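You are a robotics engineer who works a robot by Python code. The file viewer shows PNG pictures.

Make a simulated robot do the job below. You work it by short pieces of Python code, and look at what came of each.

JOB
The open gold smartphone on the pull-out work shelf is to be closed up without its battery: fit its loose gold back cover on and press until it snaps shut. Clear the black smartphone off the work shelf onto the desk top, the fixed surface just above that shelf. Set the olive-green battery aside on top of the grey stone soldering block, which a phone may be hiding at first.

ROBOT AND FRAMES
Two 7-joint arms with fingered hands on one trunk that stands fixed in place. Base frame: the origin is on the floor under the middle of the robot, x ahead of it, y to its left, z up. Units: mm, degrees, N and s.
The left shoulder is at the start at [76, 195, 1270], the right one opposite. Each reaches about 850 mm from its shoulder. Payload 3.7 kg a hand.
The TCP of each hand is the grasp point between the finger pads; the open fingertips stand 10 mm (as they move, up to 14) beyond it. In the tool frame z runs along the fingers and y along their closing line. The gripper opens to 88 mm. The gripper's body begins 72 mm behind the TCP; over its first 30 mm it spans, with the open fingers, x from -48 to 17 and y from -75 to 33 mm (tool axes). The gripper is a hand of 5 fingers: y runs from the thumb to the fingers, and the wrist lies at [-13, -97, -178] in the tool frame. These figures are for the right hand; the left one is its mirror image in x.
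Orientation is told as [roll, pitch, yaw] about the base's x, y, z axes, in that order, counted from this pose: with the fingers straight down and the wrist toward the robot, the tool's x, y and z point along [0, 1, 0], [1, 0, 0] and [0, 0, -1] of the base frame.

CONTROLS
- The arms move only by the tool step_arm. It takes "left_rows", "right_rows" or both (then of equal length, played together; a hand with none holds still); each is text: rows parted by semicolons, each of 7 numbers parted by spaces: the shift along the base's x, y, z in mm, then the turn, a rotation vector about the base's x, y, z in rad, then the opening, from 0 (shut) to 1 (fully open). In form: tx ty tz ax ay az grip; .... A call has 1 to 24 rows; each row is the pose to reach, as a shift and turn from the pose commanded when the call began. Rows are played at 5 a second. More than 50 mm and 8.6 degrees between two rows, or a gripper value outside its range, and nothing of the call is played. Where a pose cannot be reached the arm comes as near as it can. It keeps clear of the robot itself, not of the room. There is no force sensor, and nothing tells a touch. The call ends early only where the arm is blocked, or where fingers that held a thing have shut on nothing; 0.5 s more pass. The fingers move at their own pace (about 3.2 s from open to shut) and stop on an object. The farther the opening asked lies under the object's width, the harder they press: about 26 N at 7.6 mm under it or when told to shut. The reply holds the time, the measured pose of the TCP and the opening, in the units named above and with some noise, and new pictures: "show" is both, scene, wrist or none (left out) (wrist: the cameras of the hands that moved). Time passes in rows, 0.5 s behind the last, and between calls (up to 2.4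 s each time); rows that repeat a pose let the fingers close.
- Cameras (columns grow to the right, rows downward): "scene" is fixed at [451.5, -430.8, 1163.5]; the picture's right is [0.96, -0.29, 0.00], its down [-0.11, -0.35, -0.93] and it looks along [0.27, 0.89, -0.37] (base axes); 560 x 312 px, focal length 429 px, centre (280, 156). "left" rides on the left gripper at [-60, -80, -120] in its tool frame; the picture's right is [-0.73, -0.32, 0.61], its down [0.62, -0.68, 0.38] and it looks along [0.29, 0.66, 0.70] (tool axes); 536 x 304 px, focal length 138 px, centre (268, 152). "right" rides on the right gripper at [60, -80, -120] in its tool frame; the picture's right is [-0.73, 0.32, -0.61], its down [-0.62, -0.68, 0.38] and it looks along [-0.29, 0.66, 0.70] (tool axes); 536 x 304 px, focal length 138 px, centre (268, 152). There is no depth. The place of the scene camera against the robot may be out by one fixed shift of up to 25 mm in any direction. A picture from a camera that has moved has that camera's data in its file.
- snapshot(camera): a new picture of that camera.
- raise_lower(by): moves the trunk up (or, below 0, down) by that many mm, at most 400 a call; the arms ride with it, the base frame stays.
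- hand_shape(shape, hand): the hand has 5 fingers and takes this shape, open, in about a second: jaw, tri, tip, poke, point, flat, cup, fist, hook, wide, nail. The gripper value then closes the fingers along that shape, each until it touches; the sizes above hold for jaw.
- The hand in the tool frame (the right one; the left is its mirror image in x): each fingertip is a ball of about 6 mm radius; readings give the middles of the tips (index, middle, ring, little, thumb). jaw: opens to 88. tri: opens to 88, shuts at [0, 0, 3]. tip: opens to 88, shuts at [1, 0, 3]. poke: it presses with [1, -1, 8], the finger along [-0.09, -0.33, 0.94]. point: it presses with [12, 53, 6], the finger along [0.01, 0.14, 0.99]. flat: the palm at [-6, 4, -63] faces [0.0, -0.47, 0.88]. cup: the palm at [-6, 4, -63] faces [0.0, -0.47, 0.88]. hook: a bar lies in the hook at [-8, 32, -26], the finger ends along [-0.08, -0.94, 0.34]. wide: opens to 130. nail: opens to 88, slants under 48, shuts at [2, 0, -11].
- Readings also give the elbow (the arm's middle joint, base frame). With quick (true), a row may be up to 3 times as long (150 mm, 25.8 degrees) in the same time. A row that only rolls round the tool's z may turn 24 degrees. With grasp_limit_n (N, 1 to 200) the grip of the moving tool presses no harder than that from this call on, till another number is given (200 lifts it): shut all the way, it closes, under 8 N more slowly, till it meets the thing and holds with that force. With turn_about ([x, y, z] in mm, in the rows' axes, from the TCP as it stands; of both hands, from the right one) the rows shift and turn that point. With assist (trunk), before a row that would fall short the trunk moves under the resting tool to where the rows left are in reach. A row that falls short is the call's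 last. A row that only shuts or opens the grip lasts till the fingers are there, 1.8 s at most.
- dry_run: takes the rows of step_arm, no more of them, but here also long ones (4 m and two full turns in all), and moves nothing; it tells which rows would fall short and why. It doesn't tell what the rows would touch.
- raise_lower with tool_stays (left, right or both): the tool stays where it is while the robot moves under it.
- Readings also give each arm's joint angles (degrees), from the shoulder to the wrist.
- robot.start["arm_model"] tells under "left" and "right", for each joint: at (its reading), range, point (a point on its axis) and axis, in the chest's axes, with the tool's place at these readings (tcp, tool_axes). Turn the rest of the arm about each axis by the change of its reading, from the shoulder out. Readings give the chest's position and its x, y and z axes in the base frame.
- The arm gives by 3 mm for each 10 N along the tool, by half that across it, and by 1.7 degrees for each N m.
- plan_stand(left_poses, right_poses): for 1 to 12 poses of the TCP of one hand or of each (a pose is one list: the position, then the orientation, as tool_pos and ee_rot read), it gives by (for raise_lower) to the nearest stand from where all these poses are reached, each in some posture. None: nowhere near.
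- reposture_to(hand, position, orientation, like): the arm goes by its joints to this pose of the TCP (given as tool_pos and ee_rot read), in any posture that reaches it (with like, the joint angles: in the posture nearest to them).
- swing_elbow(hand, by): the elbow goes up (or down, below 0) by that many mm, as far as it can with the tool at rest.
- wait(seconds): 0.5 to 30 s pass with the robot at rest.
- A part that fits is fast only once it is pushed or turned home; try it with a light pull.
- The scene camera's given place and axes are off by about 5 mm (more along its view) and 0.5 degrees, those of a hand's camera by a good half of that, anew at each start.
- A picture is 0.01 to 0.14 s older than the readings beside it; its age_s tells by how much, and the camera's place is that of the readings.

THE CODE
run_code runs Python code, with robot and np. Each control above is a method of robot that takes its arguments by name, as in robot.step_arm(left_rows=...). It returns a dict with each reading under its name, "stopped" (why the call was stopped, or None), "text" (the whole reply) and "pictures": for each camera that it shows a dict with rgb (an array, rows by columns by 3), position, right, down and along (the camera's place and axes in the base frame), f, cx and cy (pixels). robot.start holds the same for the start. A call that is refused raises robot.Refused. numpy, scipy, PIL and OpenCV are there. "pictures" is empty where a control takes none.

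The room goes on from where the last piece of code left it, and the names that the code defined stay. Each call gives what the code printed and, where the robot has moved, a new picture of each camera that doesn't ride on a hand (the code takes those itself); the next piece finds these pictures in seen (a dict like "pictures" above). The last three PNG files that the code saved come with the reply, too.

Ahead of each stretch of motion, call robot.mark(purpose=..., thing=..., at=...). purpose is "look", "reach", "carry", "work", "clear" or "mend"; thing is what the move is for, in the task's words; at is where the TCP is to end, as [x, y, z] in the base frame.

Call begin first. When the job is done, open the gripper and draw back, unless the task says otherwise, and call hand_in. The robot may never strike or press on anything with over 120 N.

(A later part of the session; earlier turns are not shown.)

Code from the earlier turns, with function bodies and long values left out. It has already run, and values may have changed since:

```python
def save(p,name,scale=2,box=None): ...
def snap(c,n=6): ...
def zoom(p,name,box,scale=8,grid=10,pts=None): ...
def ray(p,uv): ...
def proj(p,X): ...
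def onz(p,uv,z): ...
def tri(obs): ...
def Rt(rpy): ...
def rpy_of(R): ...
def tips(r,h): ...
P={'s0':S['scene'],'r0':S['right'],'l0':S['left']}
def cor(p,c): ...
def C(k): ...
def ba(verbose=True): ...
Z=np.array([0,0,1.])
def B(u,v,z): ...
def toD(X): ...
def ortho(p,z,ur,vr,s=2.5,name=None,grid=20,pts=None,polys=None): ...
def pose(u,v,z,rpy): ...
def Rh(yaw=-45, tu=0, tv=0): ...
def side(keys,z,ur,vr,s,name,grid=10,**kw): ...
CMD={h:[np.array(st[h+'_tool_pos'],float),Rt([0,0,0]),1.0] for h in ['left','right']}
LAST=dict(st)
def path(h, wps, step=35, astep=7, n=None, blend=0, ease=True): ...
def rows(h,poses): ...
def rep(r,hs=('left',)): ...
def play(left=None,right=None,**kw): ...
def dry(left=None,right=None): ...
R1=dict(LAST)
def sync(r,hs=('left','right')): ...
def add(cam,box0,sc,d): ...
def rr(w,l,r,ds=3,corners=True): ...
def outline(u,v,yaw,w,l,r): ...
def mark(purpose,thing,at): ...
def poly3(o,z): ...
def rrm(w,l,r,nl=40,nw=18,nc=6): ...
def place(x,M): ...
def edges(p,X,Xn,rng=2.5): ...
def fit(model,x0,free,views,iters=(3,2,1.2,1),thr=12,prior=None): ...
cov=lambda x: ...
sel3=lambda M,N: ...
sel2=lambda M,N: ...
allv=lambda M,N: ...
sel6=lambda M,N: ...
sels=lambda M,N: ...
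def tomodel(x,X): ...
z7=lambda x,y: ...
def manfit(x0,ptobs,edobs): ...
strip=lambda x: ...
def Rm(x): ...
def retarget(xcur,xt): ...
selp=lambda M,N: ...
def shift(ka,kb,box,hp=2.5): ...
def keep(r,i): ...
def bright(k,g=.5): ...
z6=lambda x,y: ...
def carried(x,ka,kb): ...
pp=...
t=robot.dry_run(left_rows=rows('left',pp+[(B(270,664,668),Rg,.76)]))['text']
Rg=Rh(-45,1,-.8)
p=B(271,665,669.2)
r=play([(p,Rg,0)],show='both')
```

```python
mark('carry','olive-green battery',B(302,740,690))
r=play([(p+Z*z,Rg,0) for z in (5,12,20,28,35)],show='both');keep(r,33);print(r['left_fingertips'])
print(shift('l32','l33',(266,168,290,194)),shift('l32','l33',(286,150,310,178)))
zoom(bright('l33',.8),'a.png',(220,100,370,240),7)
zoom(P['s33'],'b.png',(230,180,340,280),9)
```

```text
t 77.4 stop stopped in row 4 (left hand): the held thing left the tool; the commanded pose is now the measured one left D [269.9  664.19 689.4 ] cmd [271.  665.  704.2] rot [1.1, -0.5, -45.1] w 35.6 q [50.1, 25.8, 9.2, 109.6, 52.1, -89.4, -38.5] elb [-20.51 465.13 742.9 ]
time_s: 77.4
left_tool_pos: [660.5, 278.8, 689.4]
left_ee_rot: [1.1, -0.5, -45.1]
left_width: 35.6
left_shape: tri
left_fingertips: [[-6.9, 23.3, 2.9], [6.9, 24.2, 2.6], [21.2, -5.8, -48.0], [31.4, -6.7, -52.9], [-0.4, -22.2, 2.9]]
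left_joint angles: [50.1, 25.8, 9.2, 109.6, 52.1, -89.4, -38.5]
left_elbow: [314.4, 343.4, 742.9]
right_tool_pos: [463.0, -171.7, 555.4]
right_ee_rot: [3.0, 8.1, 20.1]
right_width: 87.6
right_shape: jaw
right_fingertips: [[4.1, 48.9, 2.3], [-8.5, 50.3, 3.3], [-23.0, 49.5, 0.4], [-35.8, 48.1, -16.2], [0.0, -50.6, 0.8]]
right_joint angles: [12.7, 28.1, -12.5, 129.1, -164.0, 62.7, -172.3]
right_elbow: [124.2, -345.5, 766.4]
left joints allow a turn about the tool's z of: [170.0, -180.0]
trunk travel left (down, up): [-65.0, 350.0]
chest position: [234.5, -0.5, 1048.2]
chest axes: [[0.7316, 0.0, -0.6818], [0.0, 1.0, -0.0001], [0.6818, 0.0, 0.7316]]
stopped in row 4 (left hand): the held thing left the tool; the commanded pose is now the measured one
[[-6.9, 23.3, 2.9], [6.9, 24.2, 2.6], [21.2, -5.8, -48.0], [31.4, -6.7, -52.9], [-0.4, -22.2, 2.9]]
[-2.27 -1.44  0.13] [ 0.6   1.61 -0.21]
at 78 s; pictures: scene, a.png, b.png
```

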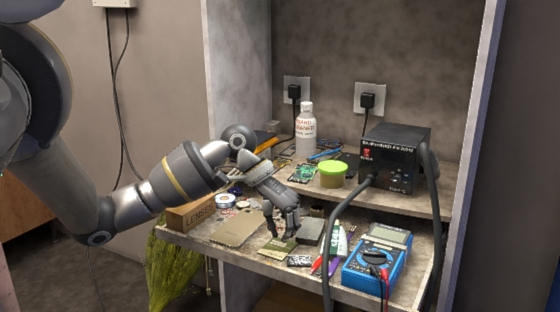

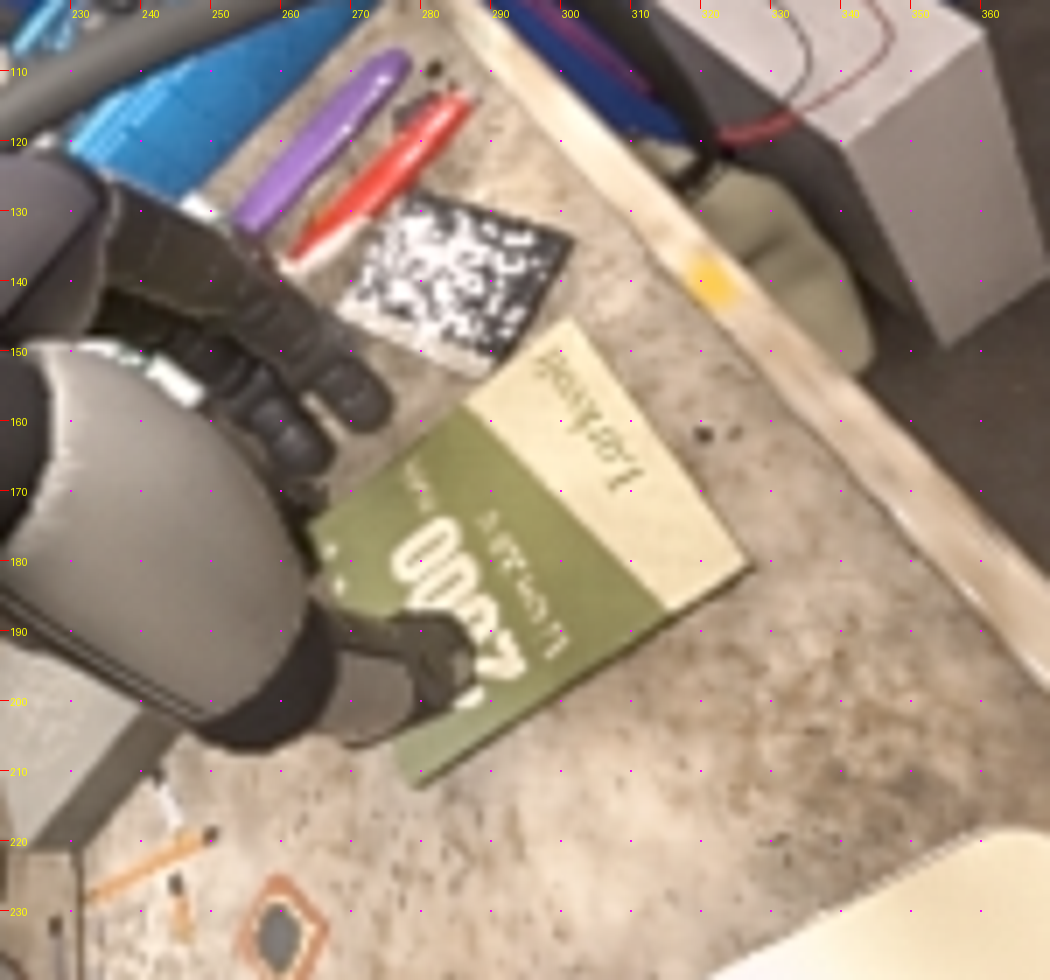

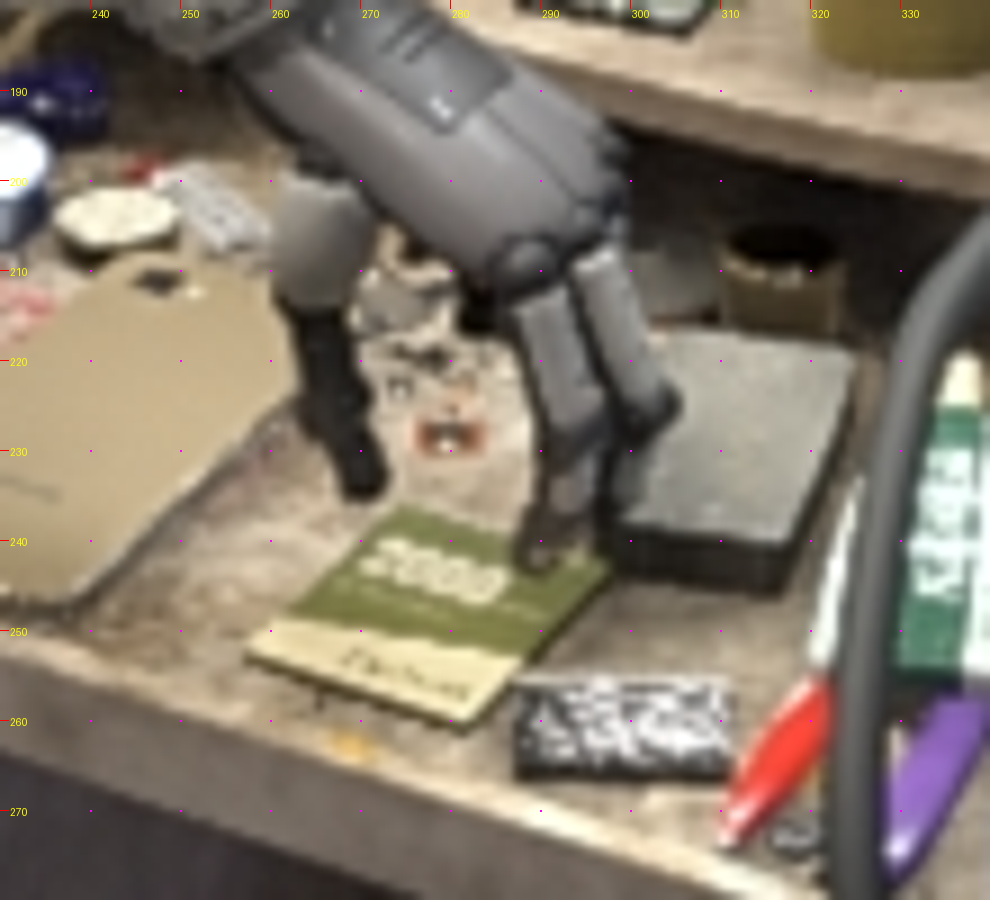

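```python
sync(r,('left',))
mark('mend','olive-green battery',B(269.5,654,660))
r=robot.hand_shape(shape='nail',hand='left');rep(r);print(r['left_fingertips'])
CMD['left'][2]=1.
Rg=Rh(-45,0,0)
r=play([(B(270,660,686),Rg,.9),(B(270,657,683),Rg,.8),(B(270,656.5,681),Rg,.73),(B(270,656.5,681),Rg,.72)]);print(r['left_fingertips']);print(toD(tips(r,'left')))
P['l34']=snap('left',4);P['s34']=snap('scene',4);R34=dict(LAST)
zoom(bright('l34',.7),'a.png',(220,100,370,240),7,pts=proj(C('l34'),tips(r,'left')))
zoom(bright('s34',.7),'b.png',(235,185,325,270),12)
side(['l31','l34'],664.5,(215,345),(600,720),5,'c.png',polys=[outline(269,654,0,56,68,1)],pts=toD(tips(r,'left'))[[0,4]])
```

```text
t 79.2 stop None left D [270.11 664.26 689.2 ] cmd [269.9  664.19 689.4 ] rot [1.0, -0.5, -45.1] w 82.6 q [50.1, 25.8, 9.2, 109.6, 52.1, -89.4, -38.5] elb [-20.51 465.13 742.9 ]
[[-1.5, 47.0, 3.0], [7.0, -4.6, -37.9], [21.3, -5.6, -46.9], [31.3, -6.9, -52.1], [0.1, -47.7, 2.7]]
t 80.7 stop None left D [270.33 655.84 680.8 ] cmd [270.  656.5 681. ] rot [0.0, 0.2, -45.0] w 64.8 q [49.2, 25.4, 8.7, 109.7, 51.8, -89.3, -38.1] elb [-20.51 460.75 741.2 ]
[[-0.3, 35.7, 1.1], [7.2, -2.4, -39.7], [21.3, -5.6, -46.9], [31.3, -6.9, -52.1], [-0.2, -34.6, -2.1]]
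[[306.02 655.54 679.58]
 [268.07 663.04 720.51]
 [264.89 677.14 727.72]
 [263.61 687.14 732.92]
 [235.73 655.64 683.02]]
at 81 s; pictures: scene, a.png, b.png, c.png
```

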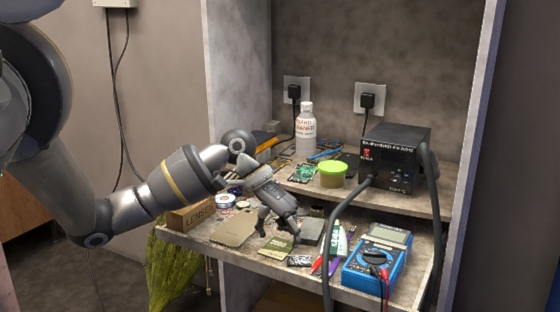

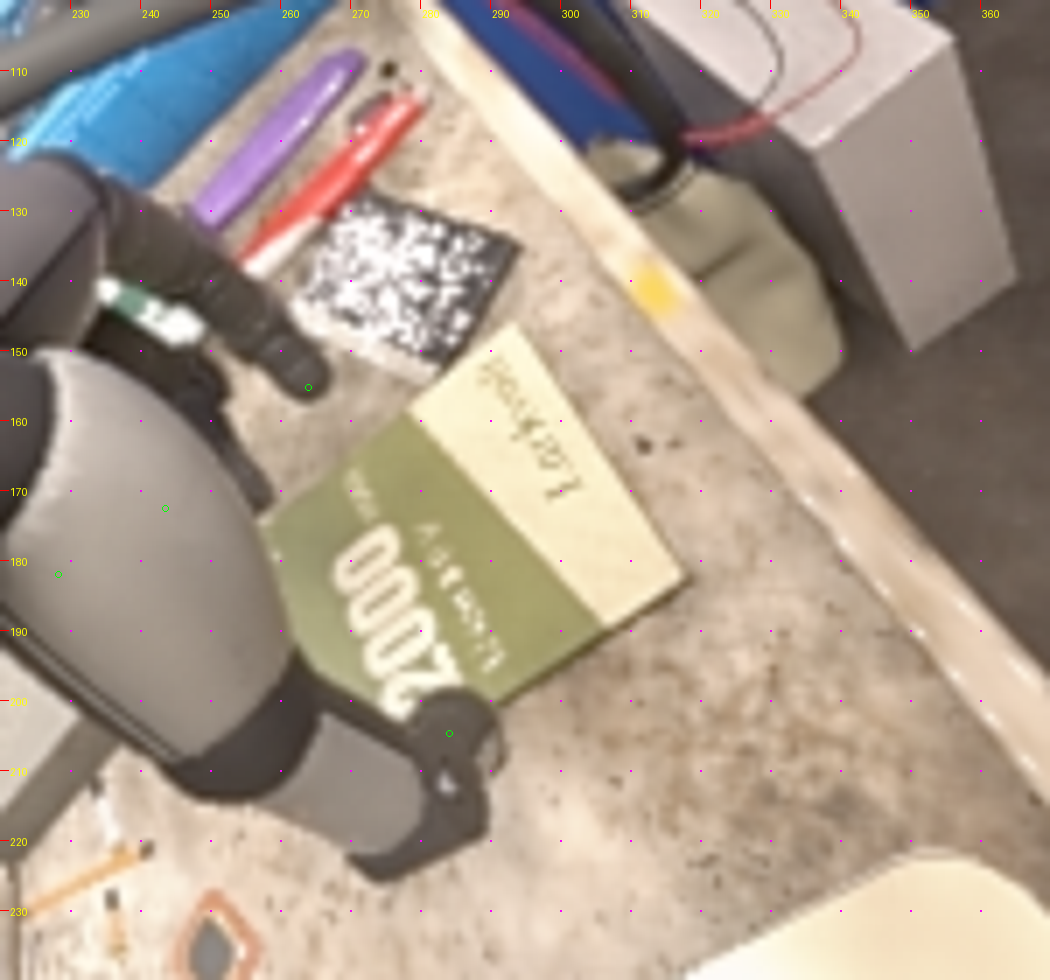

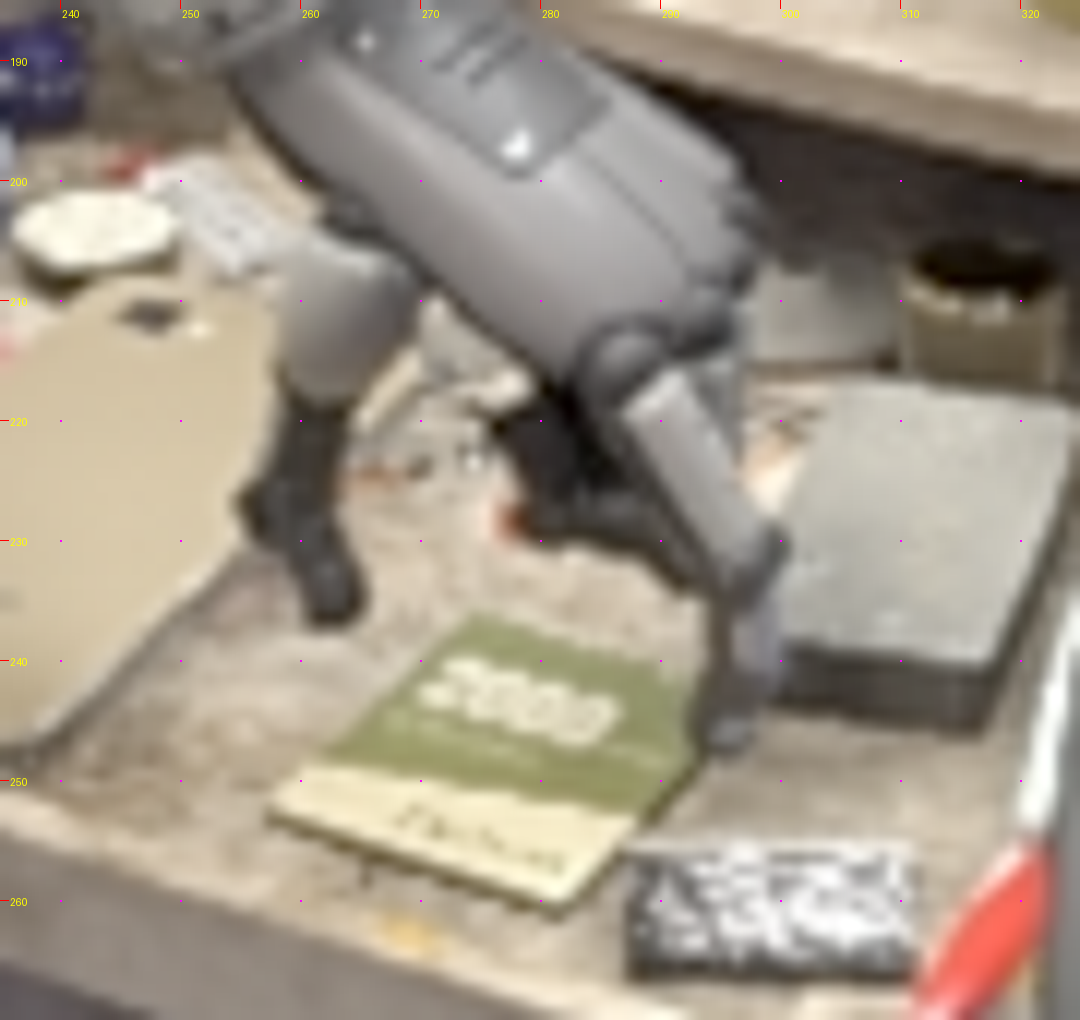

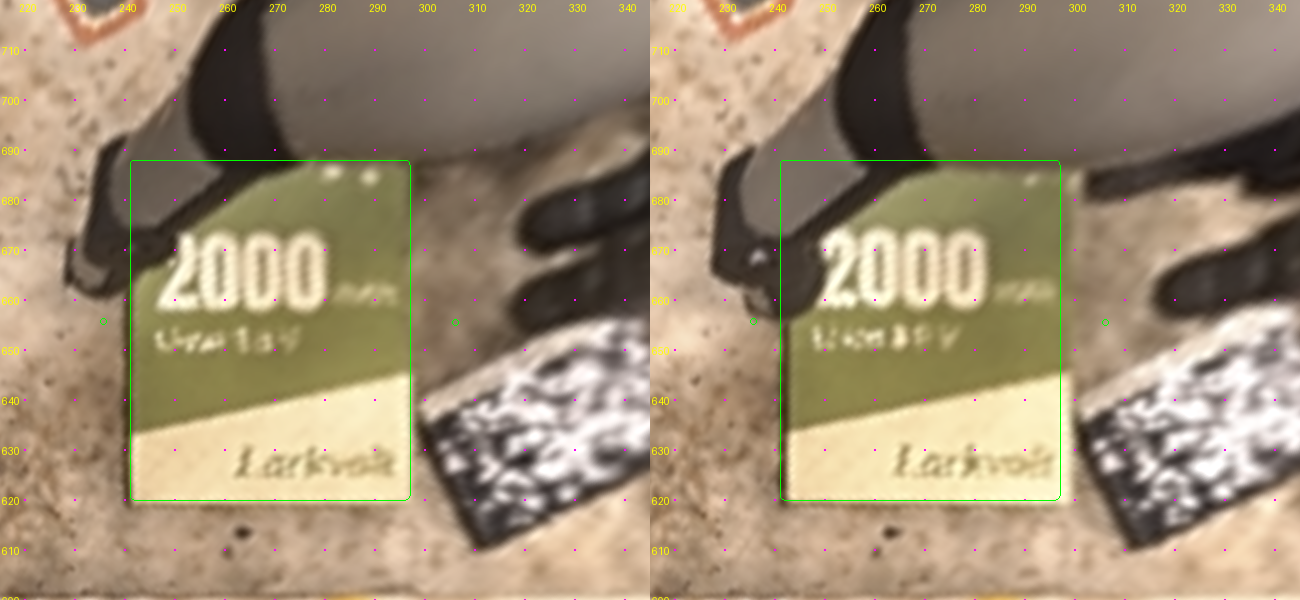

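```python
q=C('s1');q['rgb']=255*(np.clip(q['rgb'],0,255)/255)**.45
zoom(q,'a.png',(35,205,105,280),12,pts=proj(q,tips(R1,'right')))
zoom(q,'b.png',(165,160,240,240),12,pts=proj(q,tips(R1,'right')))
print(np.linalg.norm(tips(R1,'right')-q['position'],axis=1))
zoom(bright('l34',.5),'c.png',(255,185,305,230),20)
```

```text
[358.13 349.12 336.06 317.28 332.18]
at 81 s; pictures: a.png, b.png, c.png
```

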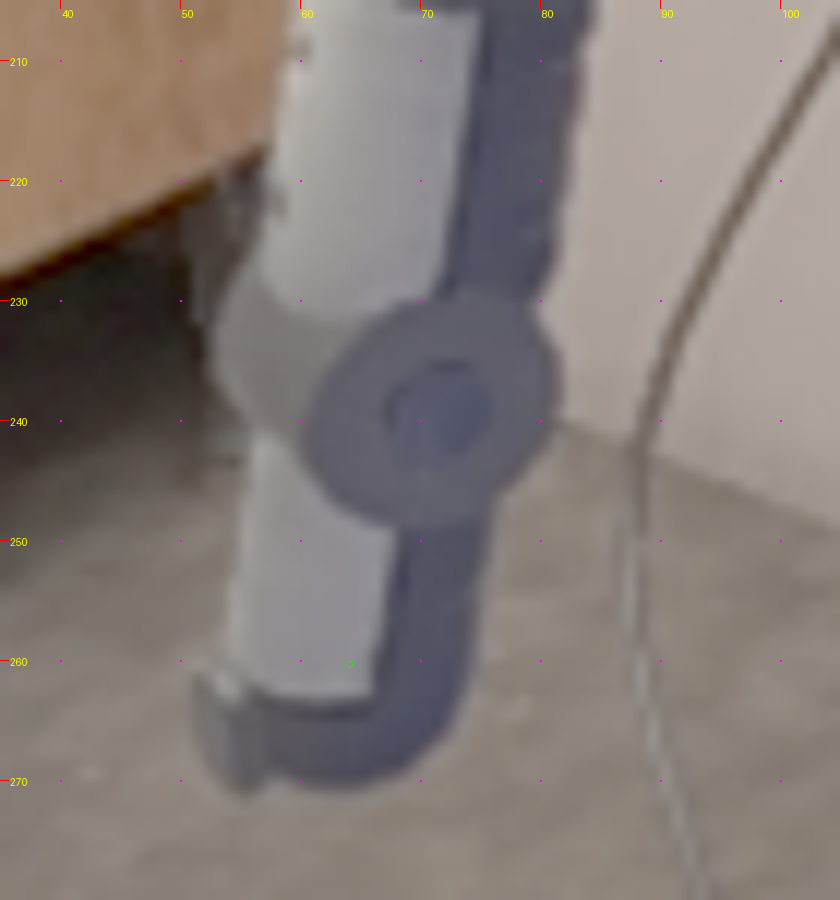

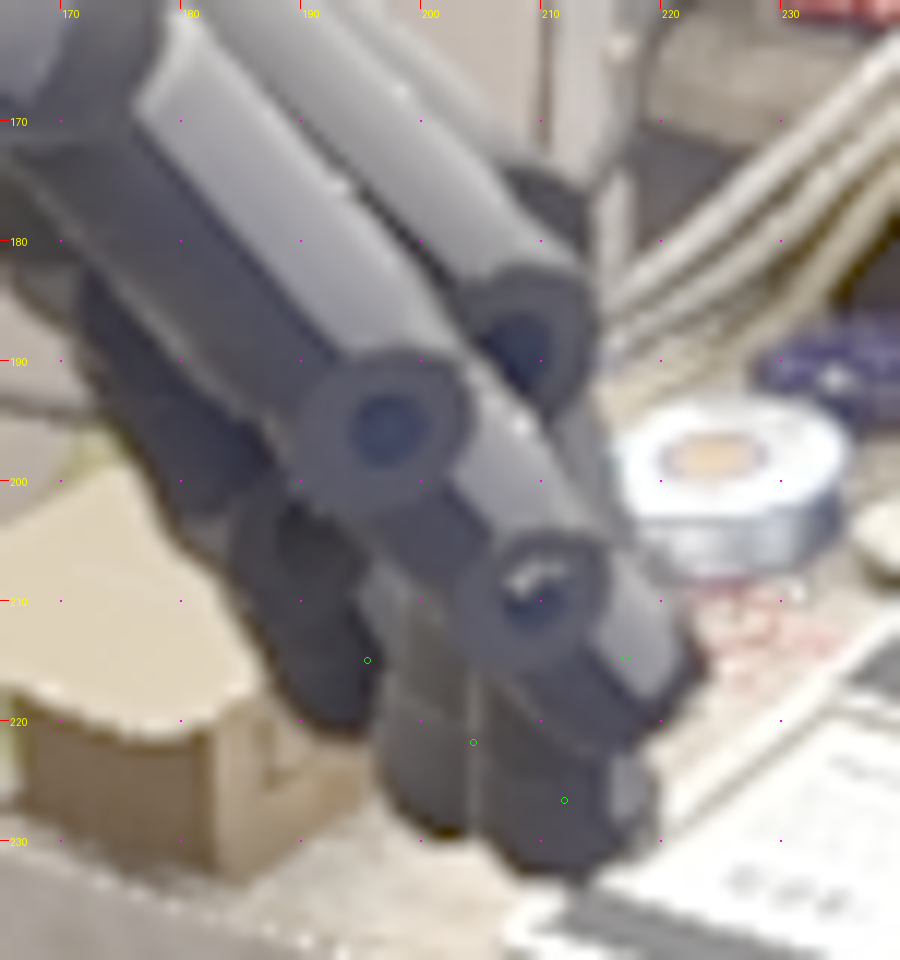

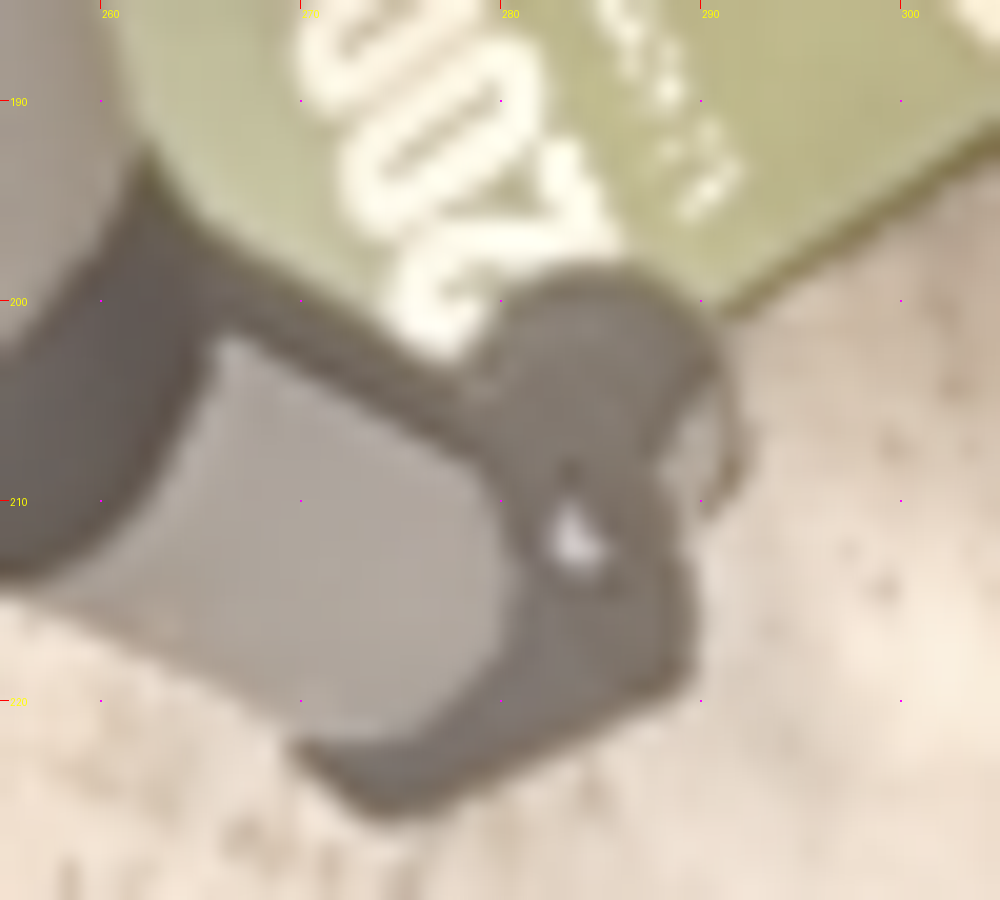

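```python
Rg=Rh(-45,0,-2.5);p=B(270.3,655.5,666.5)
r=play([(p+Z*11,Rh(-45,0,-1),.79),(p+Z*6,Rg,.79),(p+Z*2.5,Rg,.79),(p,Rg,.79)],grasp_limit_n=7);print(r['left_fingertips']);print(toD(tips(r,'left'))[[0,4]])
r=play([(p,Rg,0),(p,Rg,0)],show='both');keep(r,35);print(r['left_fingertips']);print(toD(tips(r,'left'))[[0,4]])
zoom(bright('l35',.7),'a.png',(230,120,340,230),9,pts=proj(C('l35'),tips(r,'left')))
zoom(bright('s35',.7),'b.png',(235,185,325,270),12)
```

```text
t 81.8 stop None left D [270.89 654.99 669.9 ] cmd [270.3 655.5 666.5] rot [0.2, -2.4, -45.0] w 69.7 q [47.3, 24.4, 9.6, 108.6, 52.7, -85.9, -40.6] elb [-24.75 450.29 738.9 ]
[[0.0, 41.3, 1.9], [7.2, -2.4, -39.7], [21.3, -5.6, -46.9], [31.3, -6.9, -52.1], [0.5, -42.3, 0.8]]
[[312.24 655.   669.73]
 [228.66 655.5  667.33]]
t 85.1 stop None left D [269.9  655.28 666.5 ] cmd [270.3 655.5 666.5] rot [0.1, -2.4, -45.0] w 0.1 q [47.1, 24.3, 9.7, 108.4, 52.8, -85.6, -40.9] elb [-26.87 449.44 735.9 ]
[[-3.5, 4.0, -10.0], [7.2, -2.4, -39.7], [21.3, -5.6, -46.9], [31.3, -6.9, -52.1], [-1.4, -5.6, -10.4]]
[[273.48 651.76 676.65]
 [263.87 653.86 676.65]]
at 85 s; pictures: scene, a.png, b.png
```

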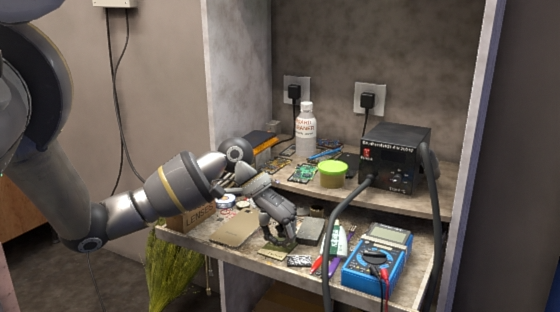

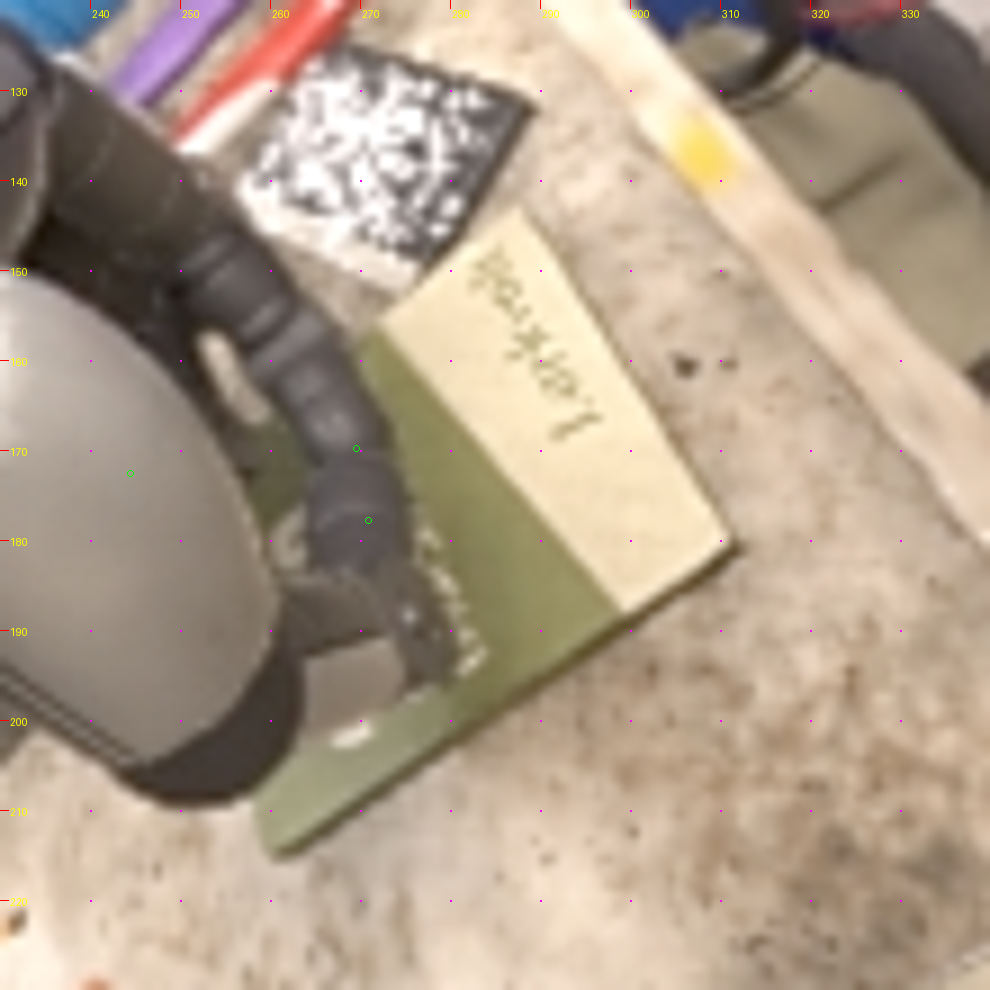

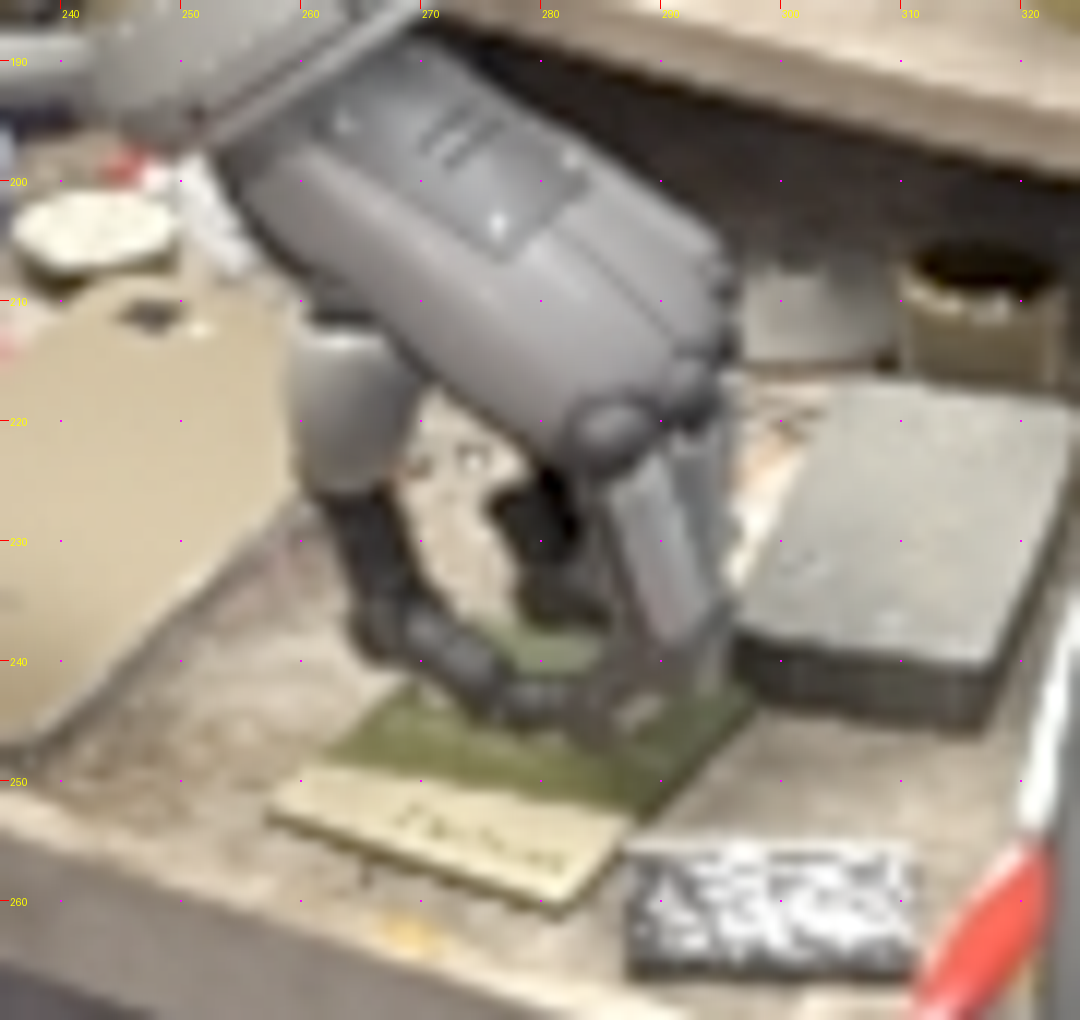

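```python
Rg=Rh(-45,0,0);p=B(270.3,655.5,672)
for i,g in enumerate((.54,.6)):
    r=play([(p,Rg,g)]*2);print(g,r['left_fingertips'][0],r['left_fingertips'][4])
    P['l%d'%(36+i)]=snap('left',3);P['s%d'%(36+i)]=snap('scene',3)
    zoom(bright('s%d'%(36+i),.55),'ab'[i]+'.png',(250,215,305,262),20,pts=proj(C('s36'),tips(r,'left')[[0,4]]))
zoom(bright('l37',.55),'c.png',(245,140,305,230),11,pts=proj(C('l37'),tips(r,'left')))
```

```text
t 86.0 stop None left D [271.18 655.98 672.5 ] cmd [270.3 655.5 672. ] rot [0.1, -0.2, -45.0] w 48.5 q [48.4, 25.1, 8.5, 108.8, 51.7, -87.6, -39.0] elb [-23.33 456.51 737.5 ]
0.54 [0.1, 29.4, -9.3] [0.2, -29.6, -10.2]
t 86.8 stop None left D [271.32 655.98 672.4 ] cmd [270.3 655.5 672. ] rot [0.1, -0.3, -45.0] w 53.7 q [48.4, 25.0, 8.5, 108.8, 51.7, -87.6, -39.1] elb [-23.33 456.51 737.5 ]
0.6 [0.2, 32.6, -7.1] [-1.0, -32.6, -7.7]
at 87 s; pictures: scene, a.png, b.png, c.png
```

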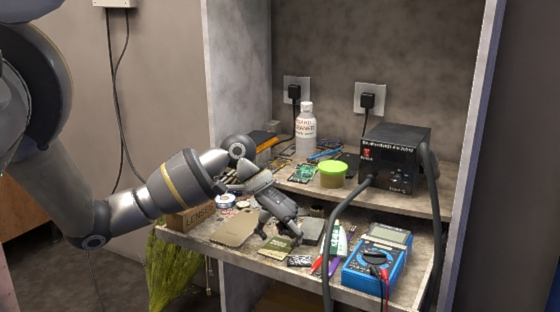

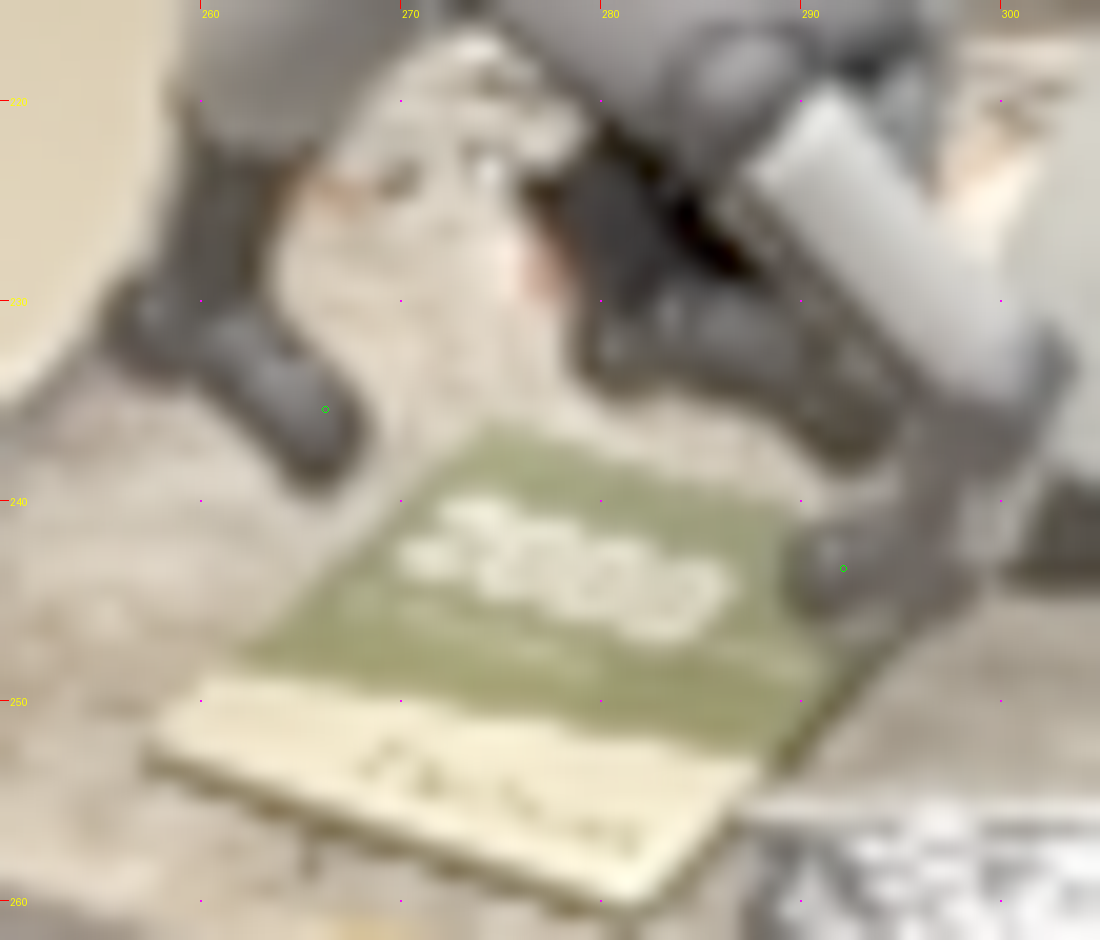

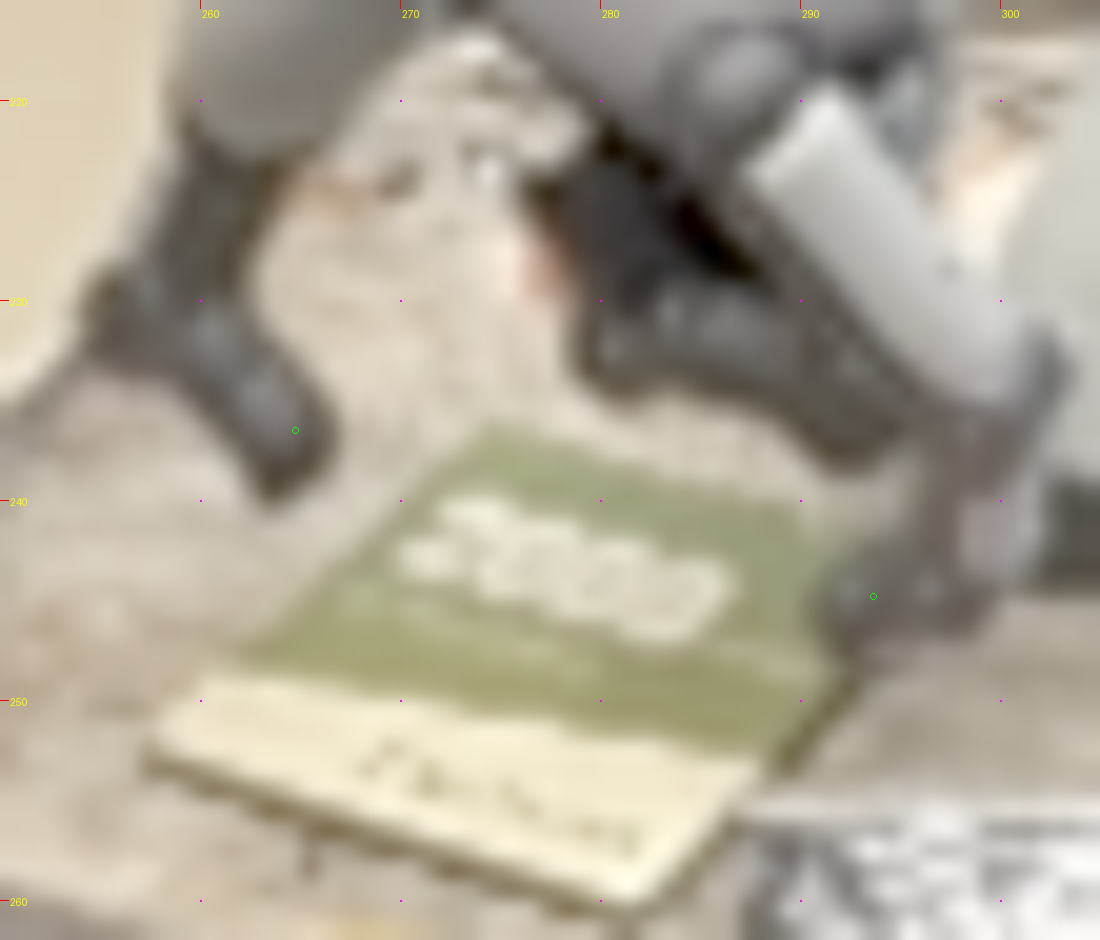

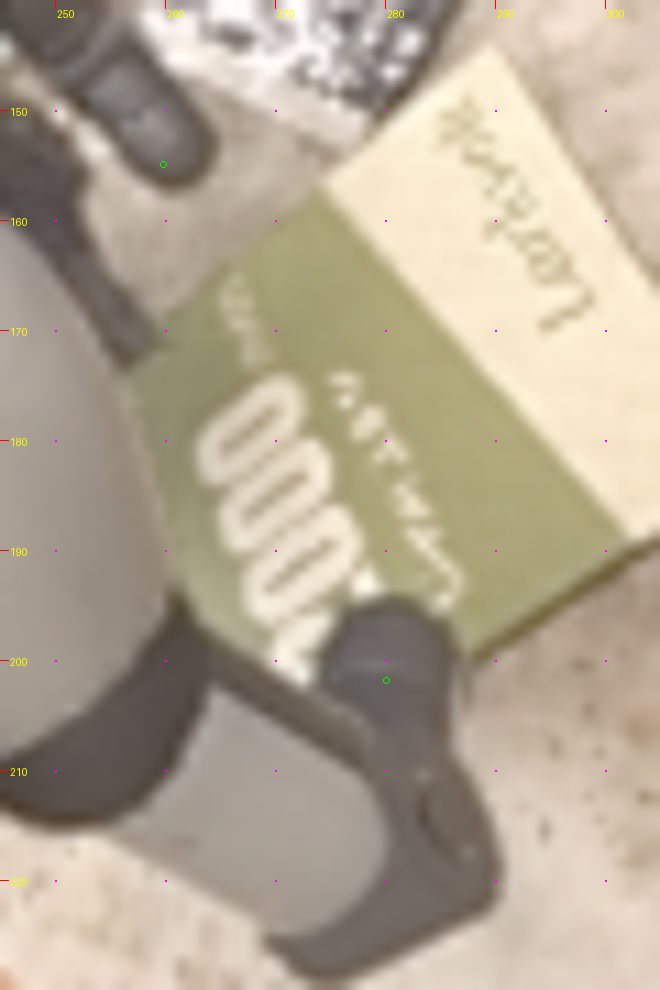

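```python
Rg=Rh(-45,0,.5);p=B(269.7,653.8,659.3)
r=play([(p+Z*z,Rg,.6) for z in (8,4,1.5,0)],show='both');keep(r,38);print(r['left_fingertips']);print(toD(tips(r,'left'))[[0,4]])
r=play([(p-Z*.7,Rg,.45)]*3,grasp_limit_n=10,show='both');keep(r,39);print(r['left_fingertips']);print(toD(tips(r,'left'))[[0,4]])
zoom(bright('s38',.55),'a.png',(250,215,305,262),20)
zoom(bright('s39',.55),'b.png',(250,215,305,262),20)
zoom(bright('l39',.55),'c.png',(240,130,320,230),10,pts=proj(C('l39'),tips(r,'left')))
```

```text
t 88.0 stop None left D [269.69 652.66 658.9 ] cmd [269.7 653.8 659.3] rot [0.0, 0.5, -45.1] w 53.7 q [47.6, 24.8, 7.8, 108.1, 50.8, -86.6, -39.6] elb [-22.98 452.05 738.6 ]
[[0.2, 32.6, -7.1], [7.2, -2.4, -39.7], [21.3, -5.6, -46.9], [30.4, -6.4, -51.9], [-1.0, -32.6, -7.7]]
[[302.35 652.8  665.72]
 [237.16 651.72 666.88]]
t 89.3 stop None left D [269.69 652.8  659.3 ] cmd [269.7 653.8 658.6] rot [0.0, 0.5, -45.0] w 46.6 q [47.5, 24.8, 7.9, 108.1, 50.9, -86.5, -39.7] elb [-25.39 453.47 735.2 ]
[[0.4, 31.3, -8.9], [6.8, -2.5, -46.1], [21.4, -5.8, -50.5], [30.4, -7.2, -55.7], [-0.6, -29.5, -9.6]]
[[301.07 653.2  667.93]
 [240.28 652.2  669.16]]
at 89 s; pictures: scene, a.png, b.png, c.png
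```

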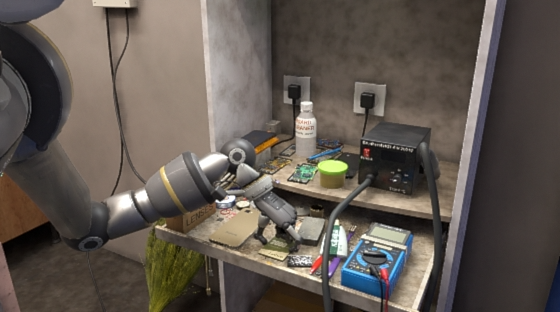

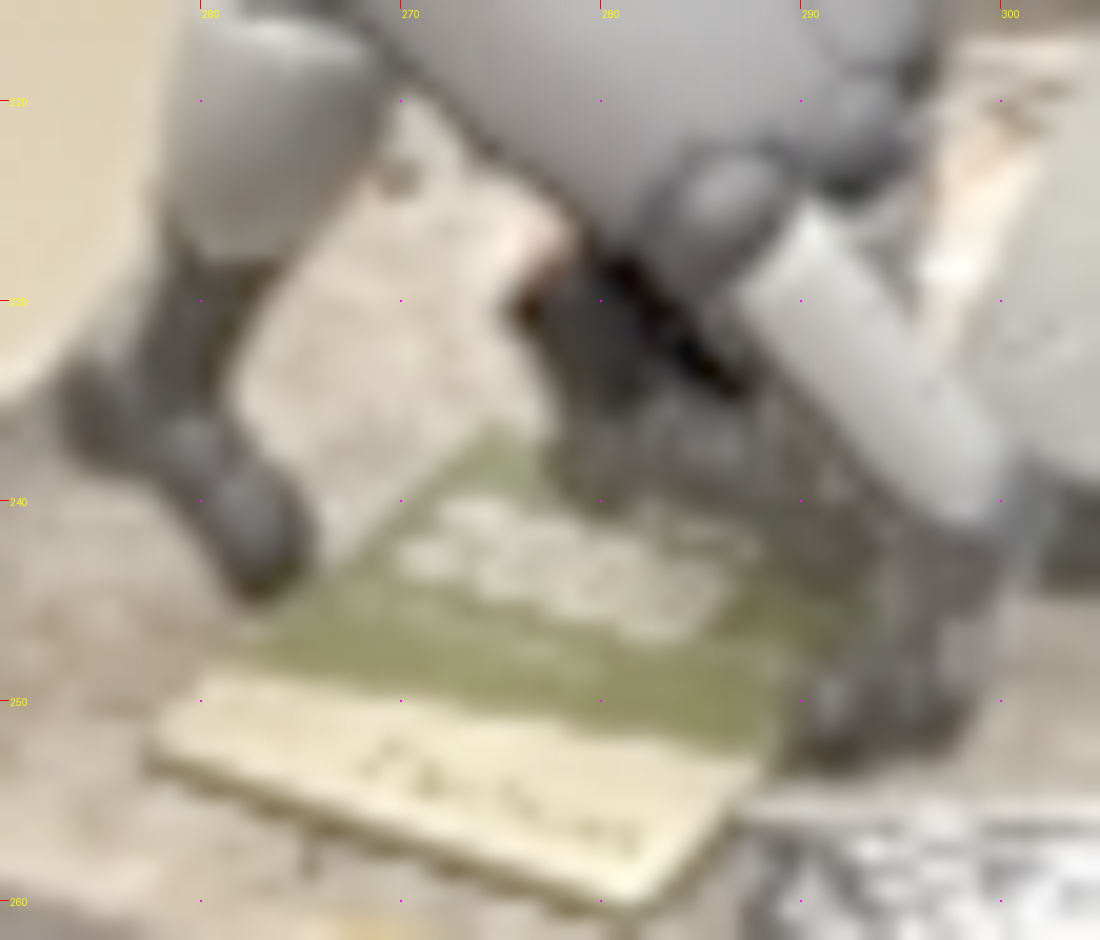

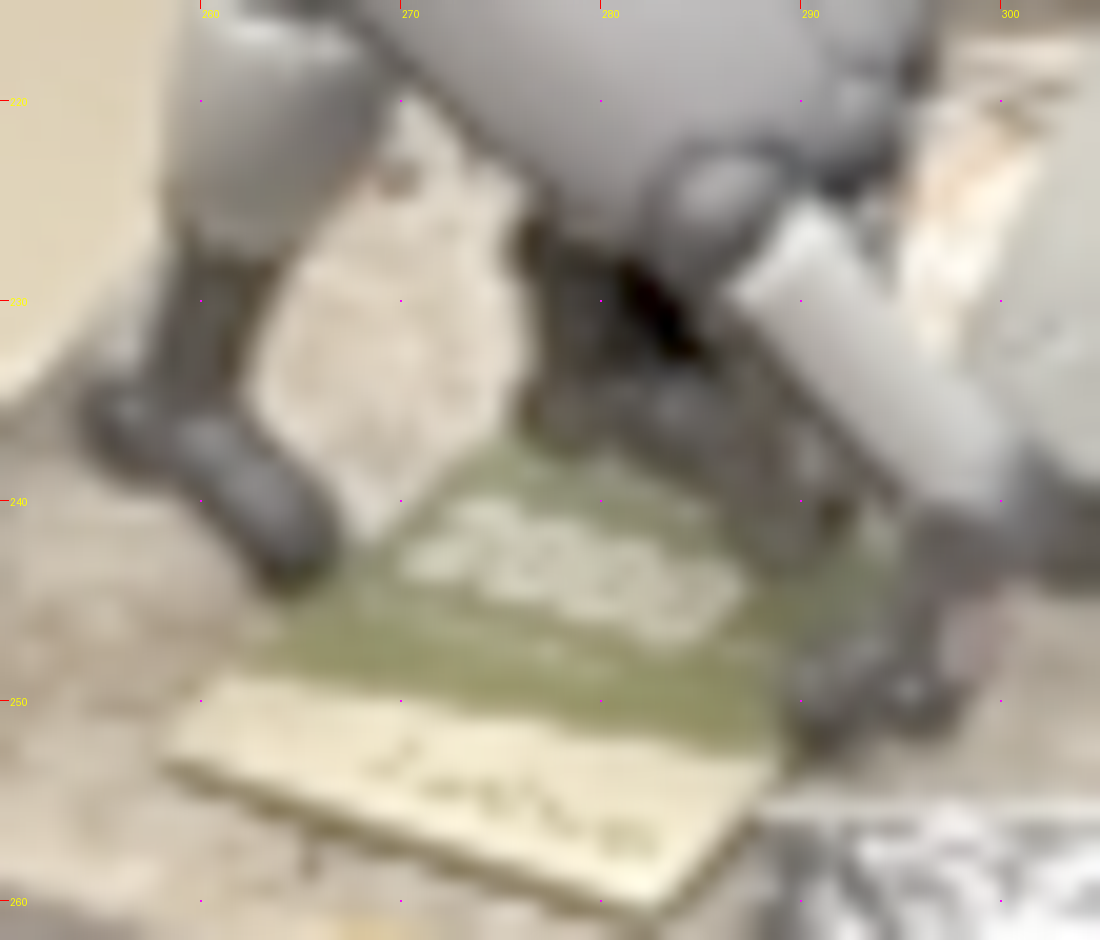

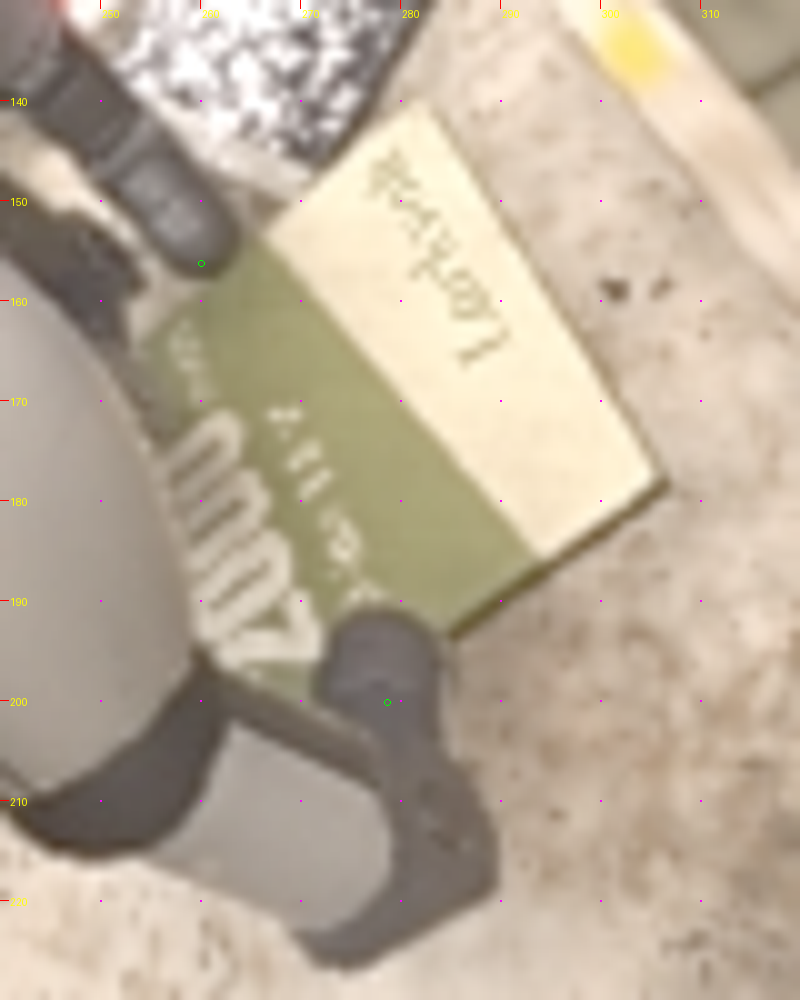

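```python
mark('carry','olive-green battery',B(304,732,679))
r=play([(p+Z*z,Rg,.45) for z in (1,4,9,16,24,32)],show='both');keep(r,40);R40=dict(LAST);print(r['left_fingertips']);print(toD(tips(r,'left'))[[0,4]])
zoom(bright('s40',.7),'b.png',(240,180,345,270),10)
zoom(bright('l40',.7),'c.png',(230,130,330,230),10,pts=proj(C('l40'),tips(r,'left')))
```

```text
t 90.9 stop None left D [268.84 653.23 690.8 ] cmd [269.7 653.8 691.3] rot [0.0, 0.6, -45.0] w 46.7 q [49.6, 26.3, 8.2, 111.2, 52.2, -90.4, -36.1] elb [-21.85 464.5  743.8 ]
[[0.4, 31.3, -8.9], [7.2, -1.7, -48.6], [21.3, -3.8, -55.3], [30.7, -4.5, -59.2], [-0.6, -29.5, -9.6]]
[[300.23 653.63 699.37]
 [239.44 652.63 700.71]]
at 91 s; pictures: scene, b.png, c.png
```

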